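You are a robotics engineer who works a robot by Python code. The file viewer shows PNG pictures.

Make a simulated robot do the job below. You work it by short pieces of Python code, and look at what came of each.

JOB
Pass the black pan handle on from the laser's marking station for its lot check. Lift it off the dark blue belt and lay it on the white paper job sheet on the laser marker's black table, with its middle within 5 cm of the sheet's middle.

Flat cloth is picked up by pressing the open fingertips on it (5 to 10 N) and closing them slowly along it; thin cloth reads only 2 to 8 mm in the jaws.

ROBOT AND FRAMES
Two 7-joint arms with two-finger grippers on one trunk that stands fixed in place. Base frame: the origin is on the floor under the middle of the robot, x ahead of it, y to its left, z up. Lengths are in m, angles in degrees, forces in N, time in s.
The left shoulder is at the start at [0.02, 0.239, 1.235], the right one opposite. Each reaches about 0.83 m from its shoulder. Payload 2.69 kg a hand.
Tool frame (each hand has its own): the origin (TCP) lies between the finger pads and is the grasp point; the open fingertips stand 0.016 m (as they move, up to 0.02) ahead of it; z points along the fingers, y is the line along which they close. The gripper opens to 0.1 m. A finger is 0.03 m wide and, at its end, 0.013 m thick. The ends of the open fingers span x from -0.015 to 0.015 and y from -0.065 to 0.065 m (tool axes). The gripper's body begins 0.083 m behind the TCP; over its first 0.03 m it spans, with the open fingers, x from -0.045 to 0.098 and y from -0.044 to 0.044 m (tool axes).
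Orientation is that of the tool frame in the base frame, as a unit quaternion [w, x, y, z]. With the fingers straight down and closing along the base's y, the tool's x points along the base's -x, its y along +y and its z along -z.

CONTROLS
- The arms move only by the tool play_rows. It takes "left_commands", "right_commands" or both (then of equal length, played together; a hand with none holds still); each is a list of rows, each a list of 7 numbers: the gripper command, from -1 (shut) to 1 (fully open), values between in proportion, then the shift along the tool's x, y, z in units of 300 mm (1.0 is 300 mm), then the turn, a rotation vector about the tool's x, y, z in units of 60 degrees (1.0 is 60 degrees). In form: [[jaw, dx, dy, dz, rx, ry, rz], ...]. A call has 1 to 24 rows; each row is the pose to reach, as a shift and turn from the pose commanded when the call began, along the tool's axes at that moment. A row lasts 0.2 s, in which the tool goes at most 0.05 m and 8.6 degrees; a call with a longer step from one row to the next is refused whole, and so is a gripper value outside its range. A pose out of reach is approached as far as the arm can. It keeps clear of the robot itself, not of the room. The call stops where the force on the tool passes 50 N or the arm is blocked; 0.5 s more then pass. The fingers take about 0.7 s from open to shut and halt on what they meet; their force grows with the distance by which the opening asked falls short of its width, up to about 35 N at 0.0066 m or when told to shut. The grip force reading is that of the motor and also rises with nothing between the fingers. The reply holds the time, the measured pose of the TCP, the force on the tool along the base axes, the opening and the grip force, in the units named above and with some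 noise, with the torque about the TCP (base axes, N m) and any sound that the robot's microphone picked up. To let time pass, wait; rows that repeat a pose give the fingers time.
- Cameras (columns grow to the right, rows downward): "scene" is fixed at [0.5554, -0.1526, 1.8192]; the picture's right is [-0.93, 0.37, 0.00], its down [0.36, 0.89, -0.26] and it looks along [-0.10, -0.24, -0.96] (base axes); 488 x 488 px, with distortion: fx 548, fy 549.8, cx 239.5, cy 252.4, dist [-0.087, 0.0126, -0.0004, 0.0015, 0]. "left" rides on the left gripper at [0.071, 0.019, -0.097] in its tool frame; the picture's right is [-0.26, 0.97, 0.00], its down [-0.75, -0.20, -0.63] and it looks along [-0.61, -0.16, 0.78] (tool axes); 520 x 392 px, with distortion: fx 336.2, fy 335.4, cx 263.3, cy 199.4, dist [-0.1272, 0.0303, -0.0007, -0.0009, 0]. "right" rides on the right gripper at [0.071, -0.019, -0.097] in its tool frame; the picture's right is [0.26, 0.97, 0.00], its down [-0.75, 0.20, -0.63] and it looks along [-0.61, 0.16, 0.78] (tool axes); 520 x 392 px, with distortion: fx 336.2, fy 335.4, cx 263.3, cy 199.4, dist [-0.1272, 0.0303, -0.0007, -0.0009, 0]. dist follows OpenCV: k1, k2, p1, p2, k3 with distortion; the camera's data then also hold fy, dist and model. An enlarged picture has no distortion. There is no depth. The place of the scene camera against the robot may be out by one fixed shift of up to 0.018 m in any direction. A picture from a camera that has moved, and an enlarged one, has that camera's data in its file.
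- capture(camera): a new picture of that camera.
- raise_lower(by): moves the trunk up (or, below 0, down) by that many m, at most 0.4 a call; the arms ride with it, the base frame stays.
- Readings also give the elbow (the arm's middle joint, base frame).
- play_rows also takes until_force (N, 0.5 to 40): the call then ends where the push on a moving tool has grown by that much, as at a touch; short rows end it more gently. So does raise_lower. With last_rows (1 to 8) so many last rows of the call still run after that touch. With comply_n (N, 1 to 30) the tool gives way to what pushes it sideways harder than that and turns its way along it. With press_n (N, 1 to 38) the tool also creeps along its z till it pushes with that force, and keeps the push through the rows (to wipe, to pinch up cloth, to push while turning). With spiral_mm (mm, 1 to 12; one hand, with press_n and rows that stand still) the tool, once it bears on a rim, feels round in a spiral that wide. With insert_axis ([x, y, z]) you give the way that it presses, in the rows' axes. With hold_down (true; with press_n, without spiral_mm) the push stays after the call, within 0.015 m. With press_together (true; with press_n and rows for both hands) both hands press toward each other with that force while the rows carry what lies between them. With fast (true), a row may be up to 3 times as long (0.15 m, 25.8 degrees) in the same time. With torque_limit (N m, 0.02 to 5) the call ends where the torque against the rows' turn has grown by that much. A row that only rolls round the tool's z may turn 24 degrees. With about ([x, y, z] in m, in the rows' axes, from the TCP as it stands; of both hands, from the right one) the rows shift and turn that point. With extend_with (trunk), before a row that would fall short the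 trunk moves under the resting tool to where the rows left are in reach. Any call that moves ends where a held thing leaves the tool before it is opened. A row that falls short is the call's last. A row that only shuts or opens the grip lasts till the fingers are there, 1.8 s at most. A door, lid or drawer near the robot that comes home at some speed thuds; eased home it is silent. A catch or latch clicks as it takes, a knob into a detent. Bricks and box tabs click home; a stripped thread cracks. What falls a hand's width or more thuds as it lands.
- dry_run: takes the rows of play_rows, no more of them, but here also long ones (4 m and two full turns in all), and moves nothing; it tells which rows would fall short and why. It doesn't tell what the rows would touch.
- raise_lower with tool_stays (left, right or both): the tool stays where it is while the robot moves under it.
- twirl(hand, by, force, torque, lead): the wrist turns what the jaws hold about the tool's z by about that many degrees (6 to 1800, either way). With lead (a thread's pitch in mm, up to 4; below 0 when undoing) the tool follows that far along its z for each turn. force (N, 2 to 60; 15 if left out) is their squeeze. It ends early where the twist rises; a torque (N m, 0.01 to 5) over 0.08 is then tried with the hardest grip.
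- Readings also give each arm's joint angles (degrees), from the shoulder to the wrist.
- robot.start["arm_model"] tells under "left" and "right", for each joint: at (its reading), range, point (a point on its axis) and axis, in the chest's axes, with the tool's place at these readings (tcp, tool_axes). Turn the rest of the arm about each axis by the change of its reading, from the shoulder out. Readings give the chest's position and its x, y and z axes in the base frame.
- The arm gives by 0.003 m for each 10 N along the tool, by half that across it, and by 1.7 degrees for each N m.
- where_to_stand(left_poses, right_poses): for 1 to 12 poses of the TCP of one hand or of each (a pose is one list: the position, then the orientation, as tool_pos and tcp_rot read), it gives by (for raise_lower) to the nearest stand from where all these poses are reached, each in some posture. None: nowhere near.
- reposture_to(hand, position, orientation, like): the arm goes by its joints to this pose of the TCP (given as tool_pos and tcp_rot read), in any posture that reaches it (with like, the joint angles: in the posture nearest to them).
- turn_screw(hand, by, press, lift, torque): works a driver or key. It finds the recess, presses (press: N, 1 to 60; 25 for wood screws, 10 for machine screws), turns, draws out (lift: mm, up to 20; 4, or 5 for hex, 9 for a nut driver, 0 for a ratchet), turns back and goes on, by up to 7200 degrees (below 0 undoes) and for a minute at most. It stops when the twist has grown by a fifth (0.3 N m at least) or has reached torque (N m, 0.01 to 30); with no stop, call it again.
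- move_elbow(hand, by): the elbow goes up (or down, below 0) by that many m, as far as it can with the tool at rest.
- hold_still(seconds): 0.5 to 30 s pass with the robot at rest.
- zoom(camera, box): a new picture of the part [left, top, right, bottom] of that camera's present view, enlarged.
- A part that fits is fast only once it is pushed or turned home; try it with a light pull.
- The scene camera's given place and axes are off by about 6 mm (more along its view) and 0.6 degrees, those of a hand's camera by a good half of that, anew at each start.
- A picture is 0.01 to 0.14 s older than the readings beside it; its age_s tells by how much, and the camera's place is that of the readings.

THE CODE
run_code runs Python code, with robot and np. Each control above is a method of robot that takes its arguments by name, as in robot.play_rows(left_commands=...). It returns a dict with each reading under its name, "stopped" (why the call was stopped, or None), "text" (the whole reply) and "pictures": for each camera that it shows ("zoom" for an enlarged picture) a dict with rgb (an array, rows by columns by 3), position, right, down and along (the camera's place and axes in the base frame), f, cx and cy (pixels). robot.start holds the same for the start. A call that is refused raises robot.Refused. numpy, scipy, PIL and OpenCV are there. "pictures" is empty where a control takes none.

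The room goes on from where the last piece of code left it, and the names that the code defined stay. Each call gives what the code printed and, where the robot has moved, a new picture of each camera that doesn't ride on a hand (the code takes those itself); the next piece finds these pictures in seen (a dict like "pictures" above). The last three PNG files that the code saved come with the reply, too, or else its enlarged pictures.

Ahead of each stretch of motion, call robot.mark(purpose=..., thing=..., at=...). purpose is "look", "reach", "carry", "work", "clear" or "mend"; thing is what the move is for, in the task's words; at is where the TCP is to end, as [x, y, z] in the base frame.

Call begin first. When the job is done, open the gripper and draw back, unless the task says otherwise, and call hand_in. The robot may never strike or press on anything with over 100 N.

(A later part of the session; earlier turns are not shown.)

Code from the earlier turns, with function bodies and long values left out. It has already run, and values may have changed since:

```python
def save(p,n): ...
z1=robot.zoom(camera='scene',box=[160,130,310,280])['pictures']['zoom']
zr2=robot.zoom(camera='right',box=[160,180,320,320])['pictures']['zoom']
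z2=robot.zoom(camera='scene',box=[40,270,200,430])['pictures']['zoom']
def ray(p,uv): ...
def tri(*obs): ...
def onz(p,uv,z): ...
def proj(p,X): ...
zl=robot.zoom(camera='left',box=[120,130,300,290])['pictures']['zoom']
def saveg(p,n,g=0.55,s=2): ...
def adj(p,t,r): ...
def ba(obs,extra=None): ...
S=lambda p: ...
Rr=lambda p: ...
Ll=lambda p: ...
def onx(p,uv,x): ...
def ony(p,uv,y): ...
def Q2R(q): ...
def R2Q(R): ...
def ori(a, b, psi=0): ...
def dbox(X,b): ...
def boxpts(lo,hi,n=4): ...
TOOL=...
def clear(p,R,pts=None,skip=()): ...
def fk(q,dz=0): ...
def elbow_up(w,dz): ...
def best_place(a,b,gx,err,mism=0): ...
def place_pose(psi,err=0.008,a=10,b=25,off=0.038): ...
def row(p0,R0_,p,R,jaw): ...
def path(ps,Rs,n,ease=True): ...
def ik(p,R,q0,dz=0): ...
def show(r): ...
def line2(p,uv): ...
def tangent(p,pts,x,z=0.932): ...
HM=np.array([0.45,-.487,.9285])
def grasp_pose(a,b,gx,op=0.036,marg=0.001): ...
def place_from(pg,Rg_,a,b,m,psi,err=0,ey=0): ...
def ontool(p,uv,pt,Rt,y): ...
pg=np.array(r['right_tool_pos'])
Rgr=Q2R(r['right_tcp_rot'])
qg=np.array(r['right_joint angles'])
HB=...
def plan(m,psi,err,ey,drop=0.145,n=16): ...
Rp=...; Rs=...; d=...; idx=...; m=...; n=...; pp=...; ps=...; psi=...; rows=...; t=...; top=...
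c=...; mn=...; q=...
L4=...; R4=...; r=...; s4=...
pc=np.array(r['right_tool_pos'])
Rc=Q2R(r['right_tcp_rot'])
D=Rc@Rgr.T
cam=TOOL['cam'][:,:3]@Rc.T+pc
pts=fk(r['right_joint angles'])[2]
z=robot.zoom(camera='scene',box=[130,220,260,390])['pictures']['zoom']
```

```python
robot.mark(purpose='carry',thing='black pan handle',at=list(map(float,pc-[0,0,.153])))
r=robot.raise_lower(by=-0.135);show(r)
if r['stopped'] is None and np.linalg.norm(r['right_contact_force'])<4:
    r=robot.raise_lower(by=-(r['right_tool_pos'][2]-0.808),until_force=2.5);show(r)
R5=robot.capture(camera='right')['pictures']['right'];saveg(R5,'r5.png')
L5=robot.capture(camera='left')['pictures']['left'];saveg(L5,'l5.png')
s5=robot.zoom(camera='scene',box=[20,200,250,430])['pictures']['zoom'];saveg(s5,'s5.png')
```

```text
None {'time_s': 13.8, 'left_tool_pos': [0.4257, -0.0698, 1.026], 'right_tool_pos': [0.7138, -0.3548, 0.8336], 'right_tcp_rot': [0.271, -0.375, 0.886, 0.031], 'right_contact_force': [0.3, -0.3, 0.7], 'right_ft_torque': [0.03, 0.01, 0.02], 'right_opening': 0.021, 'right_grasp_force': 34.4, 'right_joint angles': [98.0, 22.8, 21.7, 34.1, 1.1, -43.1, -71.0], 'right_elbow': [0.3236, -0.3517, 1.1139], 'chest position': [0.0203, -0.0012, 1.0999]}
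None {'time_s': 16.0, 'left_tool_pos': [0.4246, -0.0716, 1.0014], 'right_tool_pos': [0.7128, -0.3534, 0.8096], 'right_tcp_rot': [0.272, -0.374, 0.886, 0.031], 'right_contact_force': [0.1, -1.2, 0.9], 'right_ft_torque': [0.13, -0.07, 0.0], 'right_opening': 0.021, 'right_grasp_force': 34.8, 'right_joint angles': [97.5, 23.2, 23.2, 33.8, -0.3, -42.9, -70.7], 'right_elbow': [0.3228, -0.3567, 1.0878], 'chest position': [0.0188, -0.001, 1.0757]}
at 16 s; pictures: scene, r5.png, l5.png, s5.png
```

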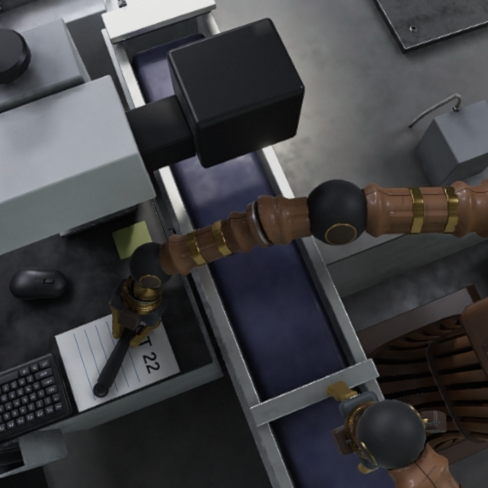

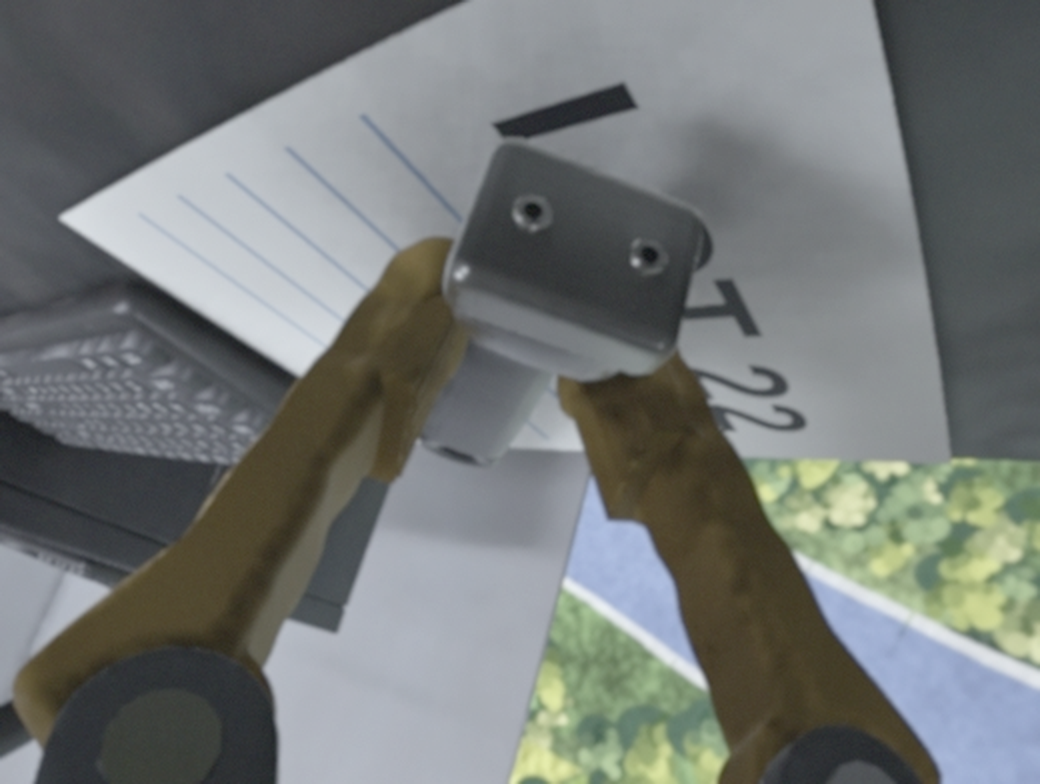

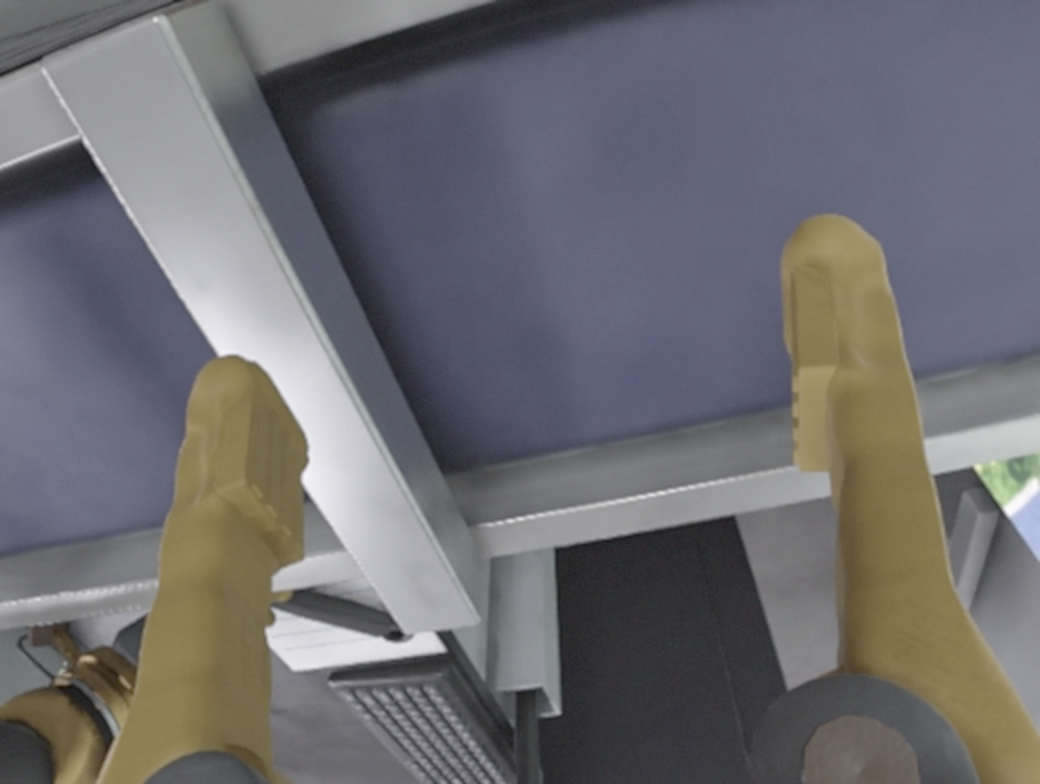

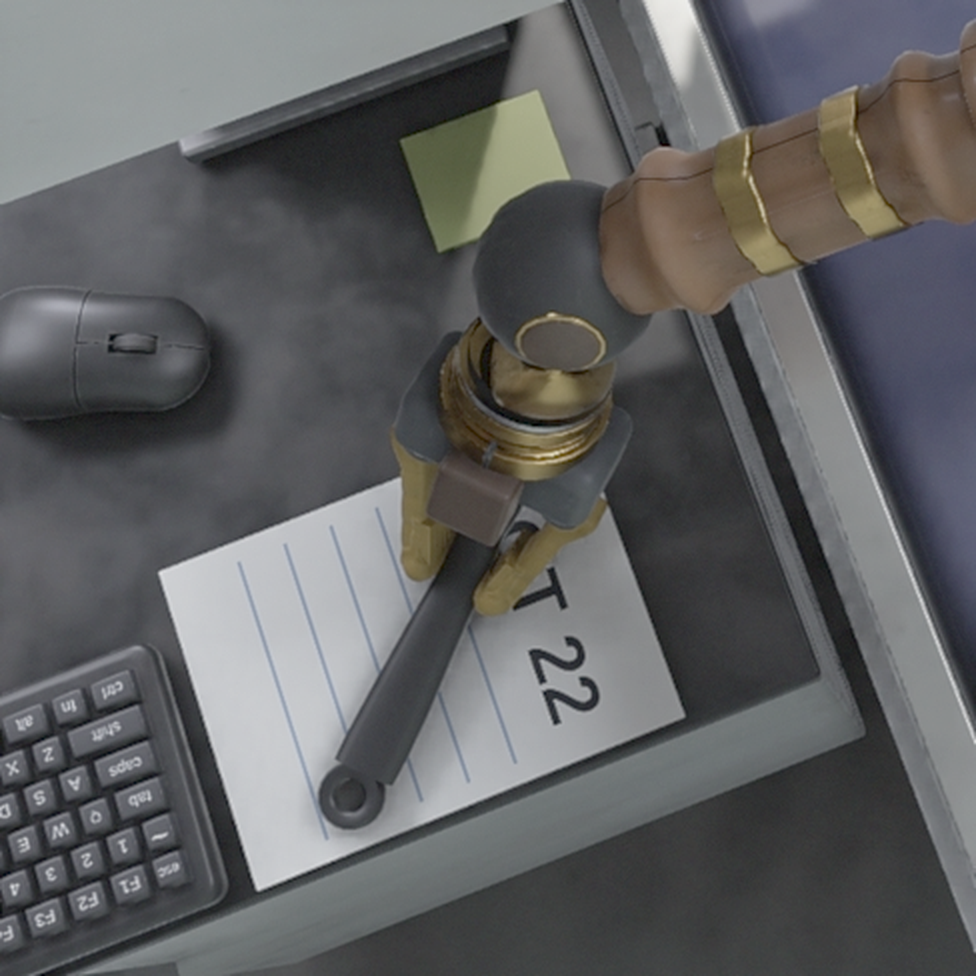

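```python
pc=np.array(r['right_tool_pos']);Rc=Q2R(r['right_tcp_rot'])
robot.mark(purpose='clear',thing='black pan handle',at=list(map(float,pc+[0,0,.155])))
rows=[row(pc,Rc,pc+[0,0,dz],Rc,j) for dz,j in [(0,-.5),(.001,-.35),(.002,-.15),(.005,0),(.015,0)]]
r=robot.play_rows(right_commands=rows);show(r)
if r['stopped'] is None and r['right_opening']>.045:
    r=robot.raise_lower(by=0.14);show(r)
L6=robot.zoom(camera='left',box=[120,150,280,290])['pictures']['zoom'];saveg(L6,'l6.png')
s6=robot.zoom(camera='scene',box=[40,270,200,430])['pictures']['zoom'];saveg(s6,'s6.png')
```

```text
None {'time_s': 18.4, 'left_tool_pos': [0.4247, -0.0717, 1.0011], 'right_tool_pos': [0.7104, -0.3513, 0.8245], 'right_tcp_rot': [0.27, -0.375, 0.886, 0.029], 'right_contact_force': [0.7, 0.9, -0.5], 'right_ft_torque': [0.02, 0.03, 0.01], 'right_opening': 0.0498, 'right_grasp_force': 0.1, 'right_joint angles': [100.7, 23.3, 21.9, 37.3, -1.2, -42.2, -69.2], 'right_elbow': [0.3182, -0.3568, 1.107], "right joints allow a turn about the tool's z of": [250.0, -110.0], 'chest position': [0.0188, -0.001, 1.0757]}
None {'time_s': 20.8, 'left_tool_pos': [0.4255, -0.0694, 1.1387], 'right_tool_pos': [0.7108, -0.3519, 0.9626], 'right_tcp_rot': [0.271, -0.375, 0.886, 0.032], 'right_contact_force': [-0.8, -0.4, 0.5], 'right_ft_torque': [0.01, 0.0, -0.04], 'right_opening': 0.0498, 'right_grasp_force': 0.0, 'right_joint angles': [101.6, 24.0, 21.7, 39.3, -1.1, -41.3, -69.3], 'right_elbow': [0.3182, -0.3587, 1.2469], 'chest position': [0.021, -0.0006, 1.2134]}
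at 21 s; pictures: scene, l6.png, s6.png
```

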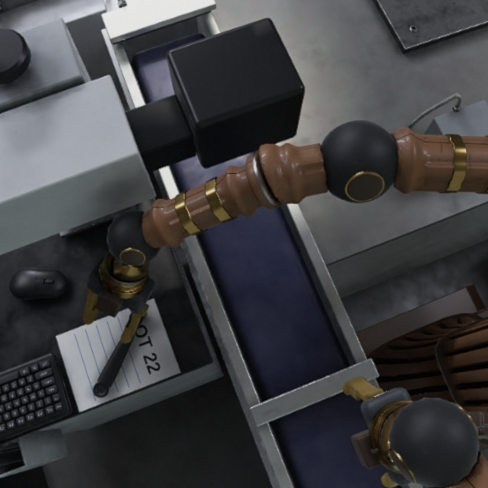

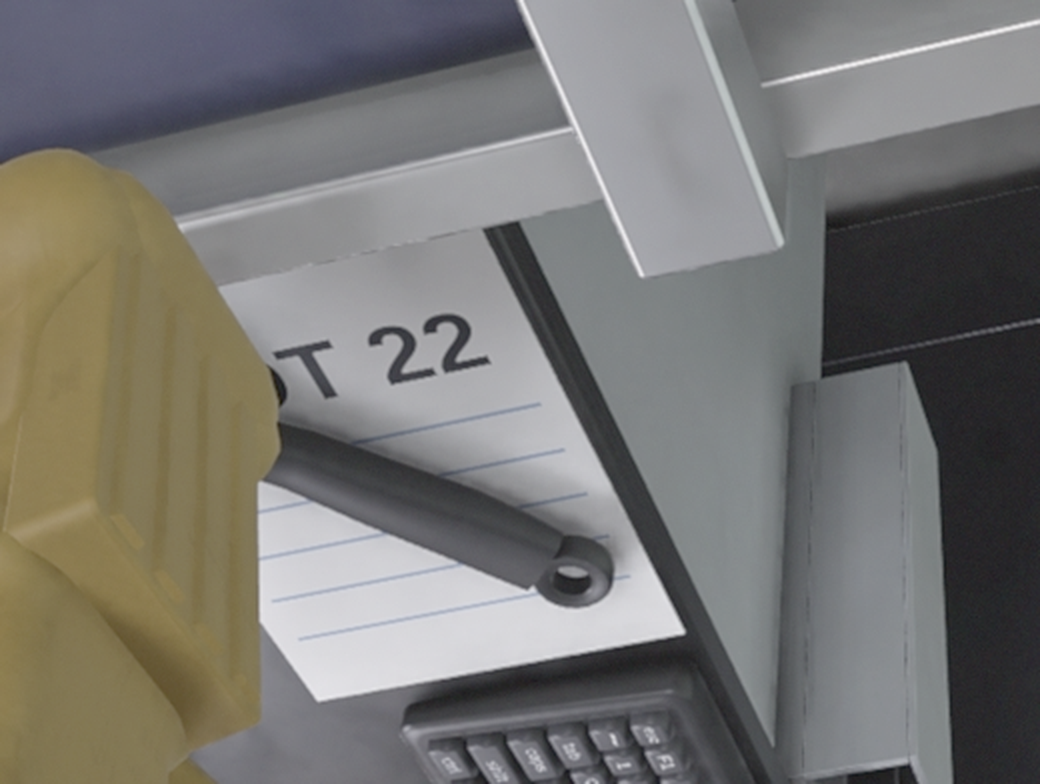

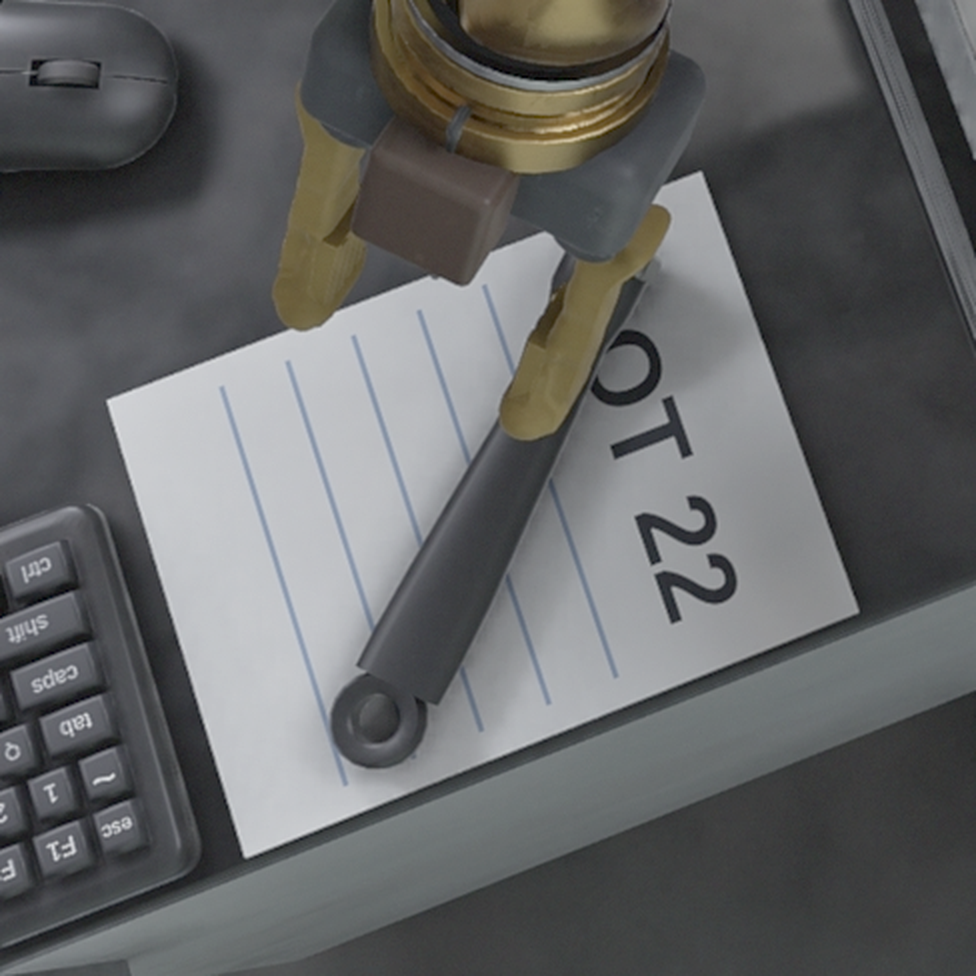

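```python
cs=np.array([onz(S(s6),np.array(uv)/2,.784) for uv in [(107,402),(702,171),(859,611),(244,857)]])
a=onz(S(s6),(358/2,764/2),.803);b=onz(S(s6),(622/2,243/2),.808)
print(cs.mean(0),a,b,(a+b)/2,np.linalg.norm(a-b),np.linalg.norm(((a+b)/2-cs.mean(0))[:2]))
print(tri((S(s6),(188.5,358)),(Ll(L6),(287,290))))
```

```text
[ 0.750125 -0.332175  0.784   ] [ 0.8053 -0.2688  0.803 ] [ 0.6786 -0.3892  0.808 ] [ 0.74195 -0.329    0.8055 ] 0.17485436797518103 0.008769905928799872
(array([ 0.7974, -0.2805,  0.7961]), [0.0005, 0.0005])
at 21 s; pictures: none, as the robot has not moved
```

Request:
hand_in()

```text
Handed in.
```

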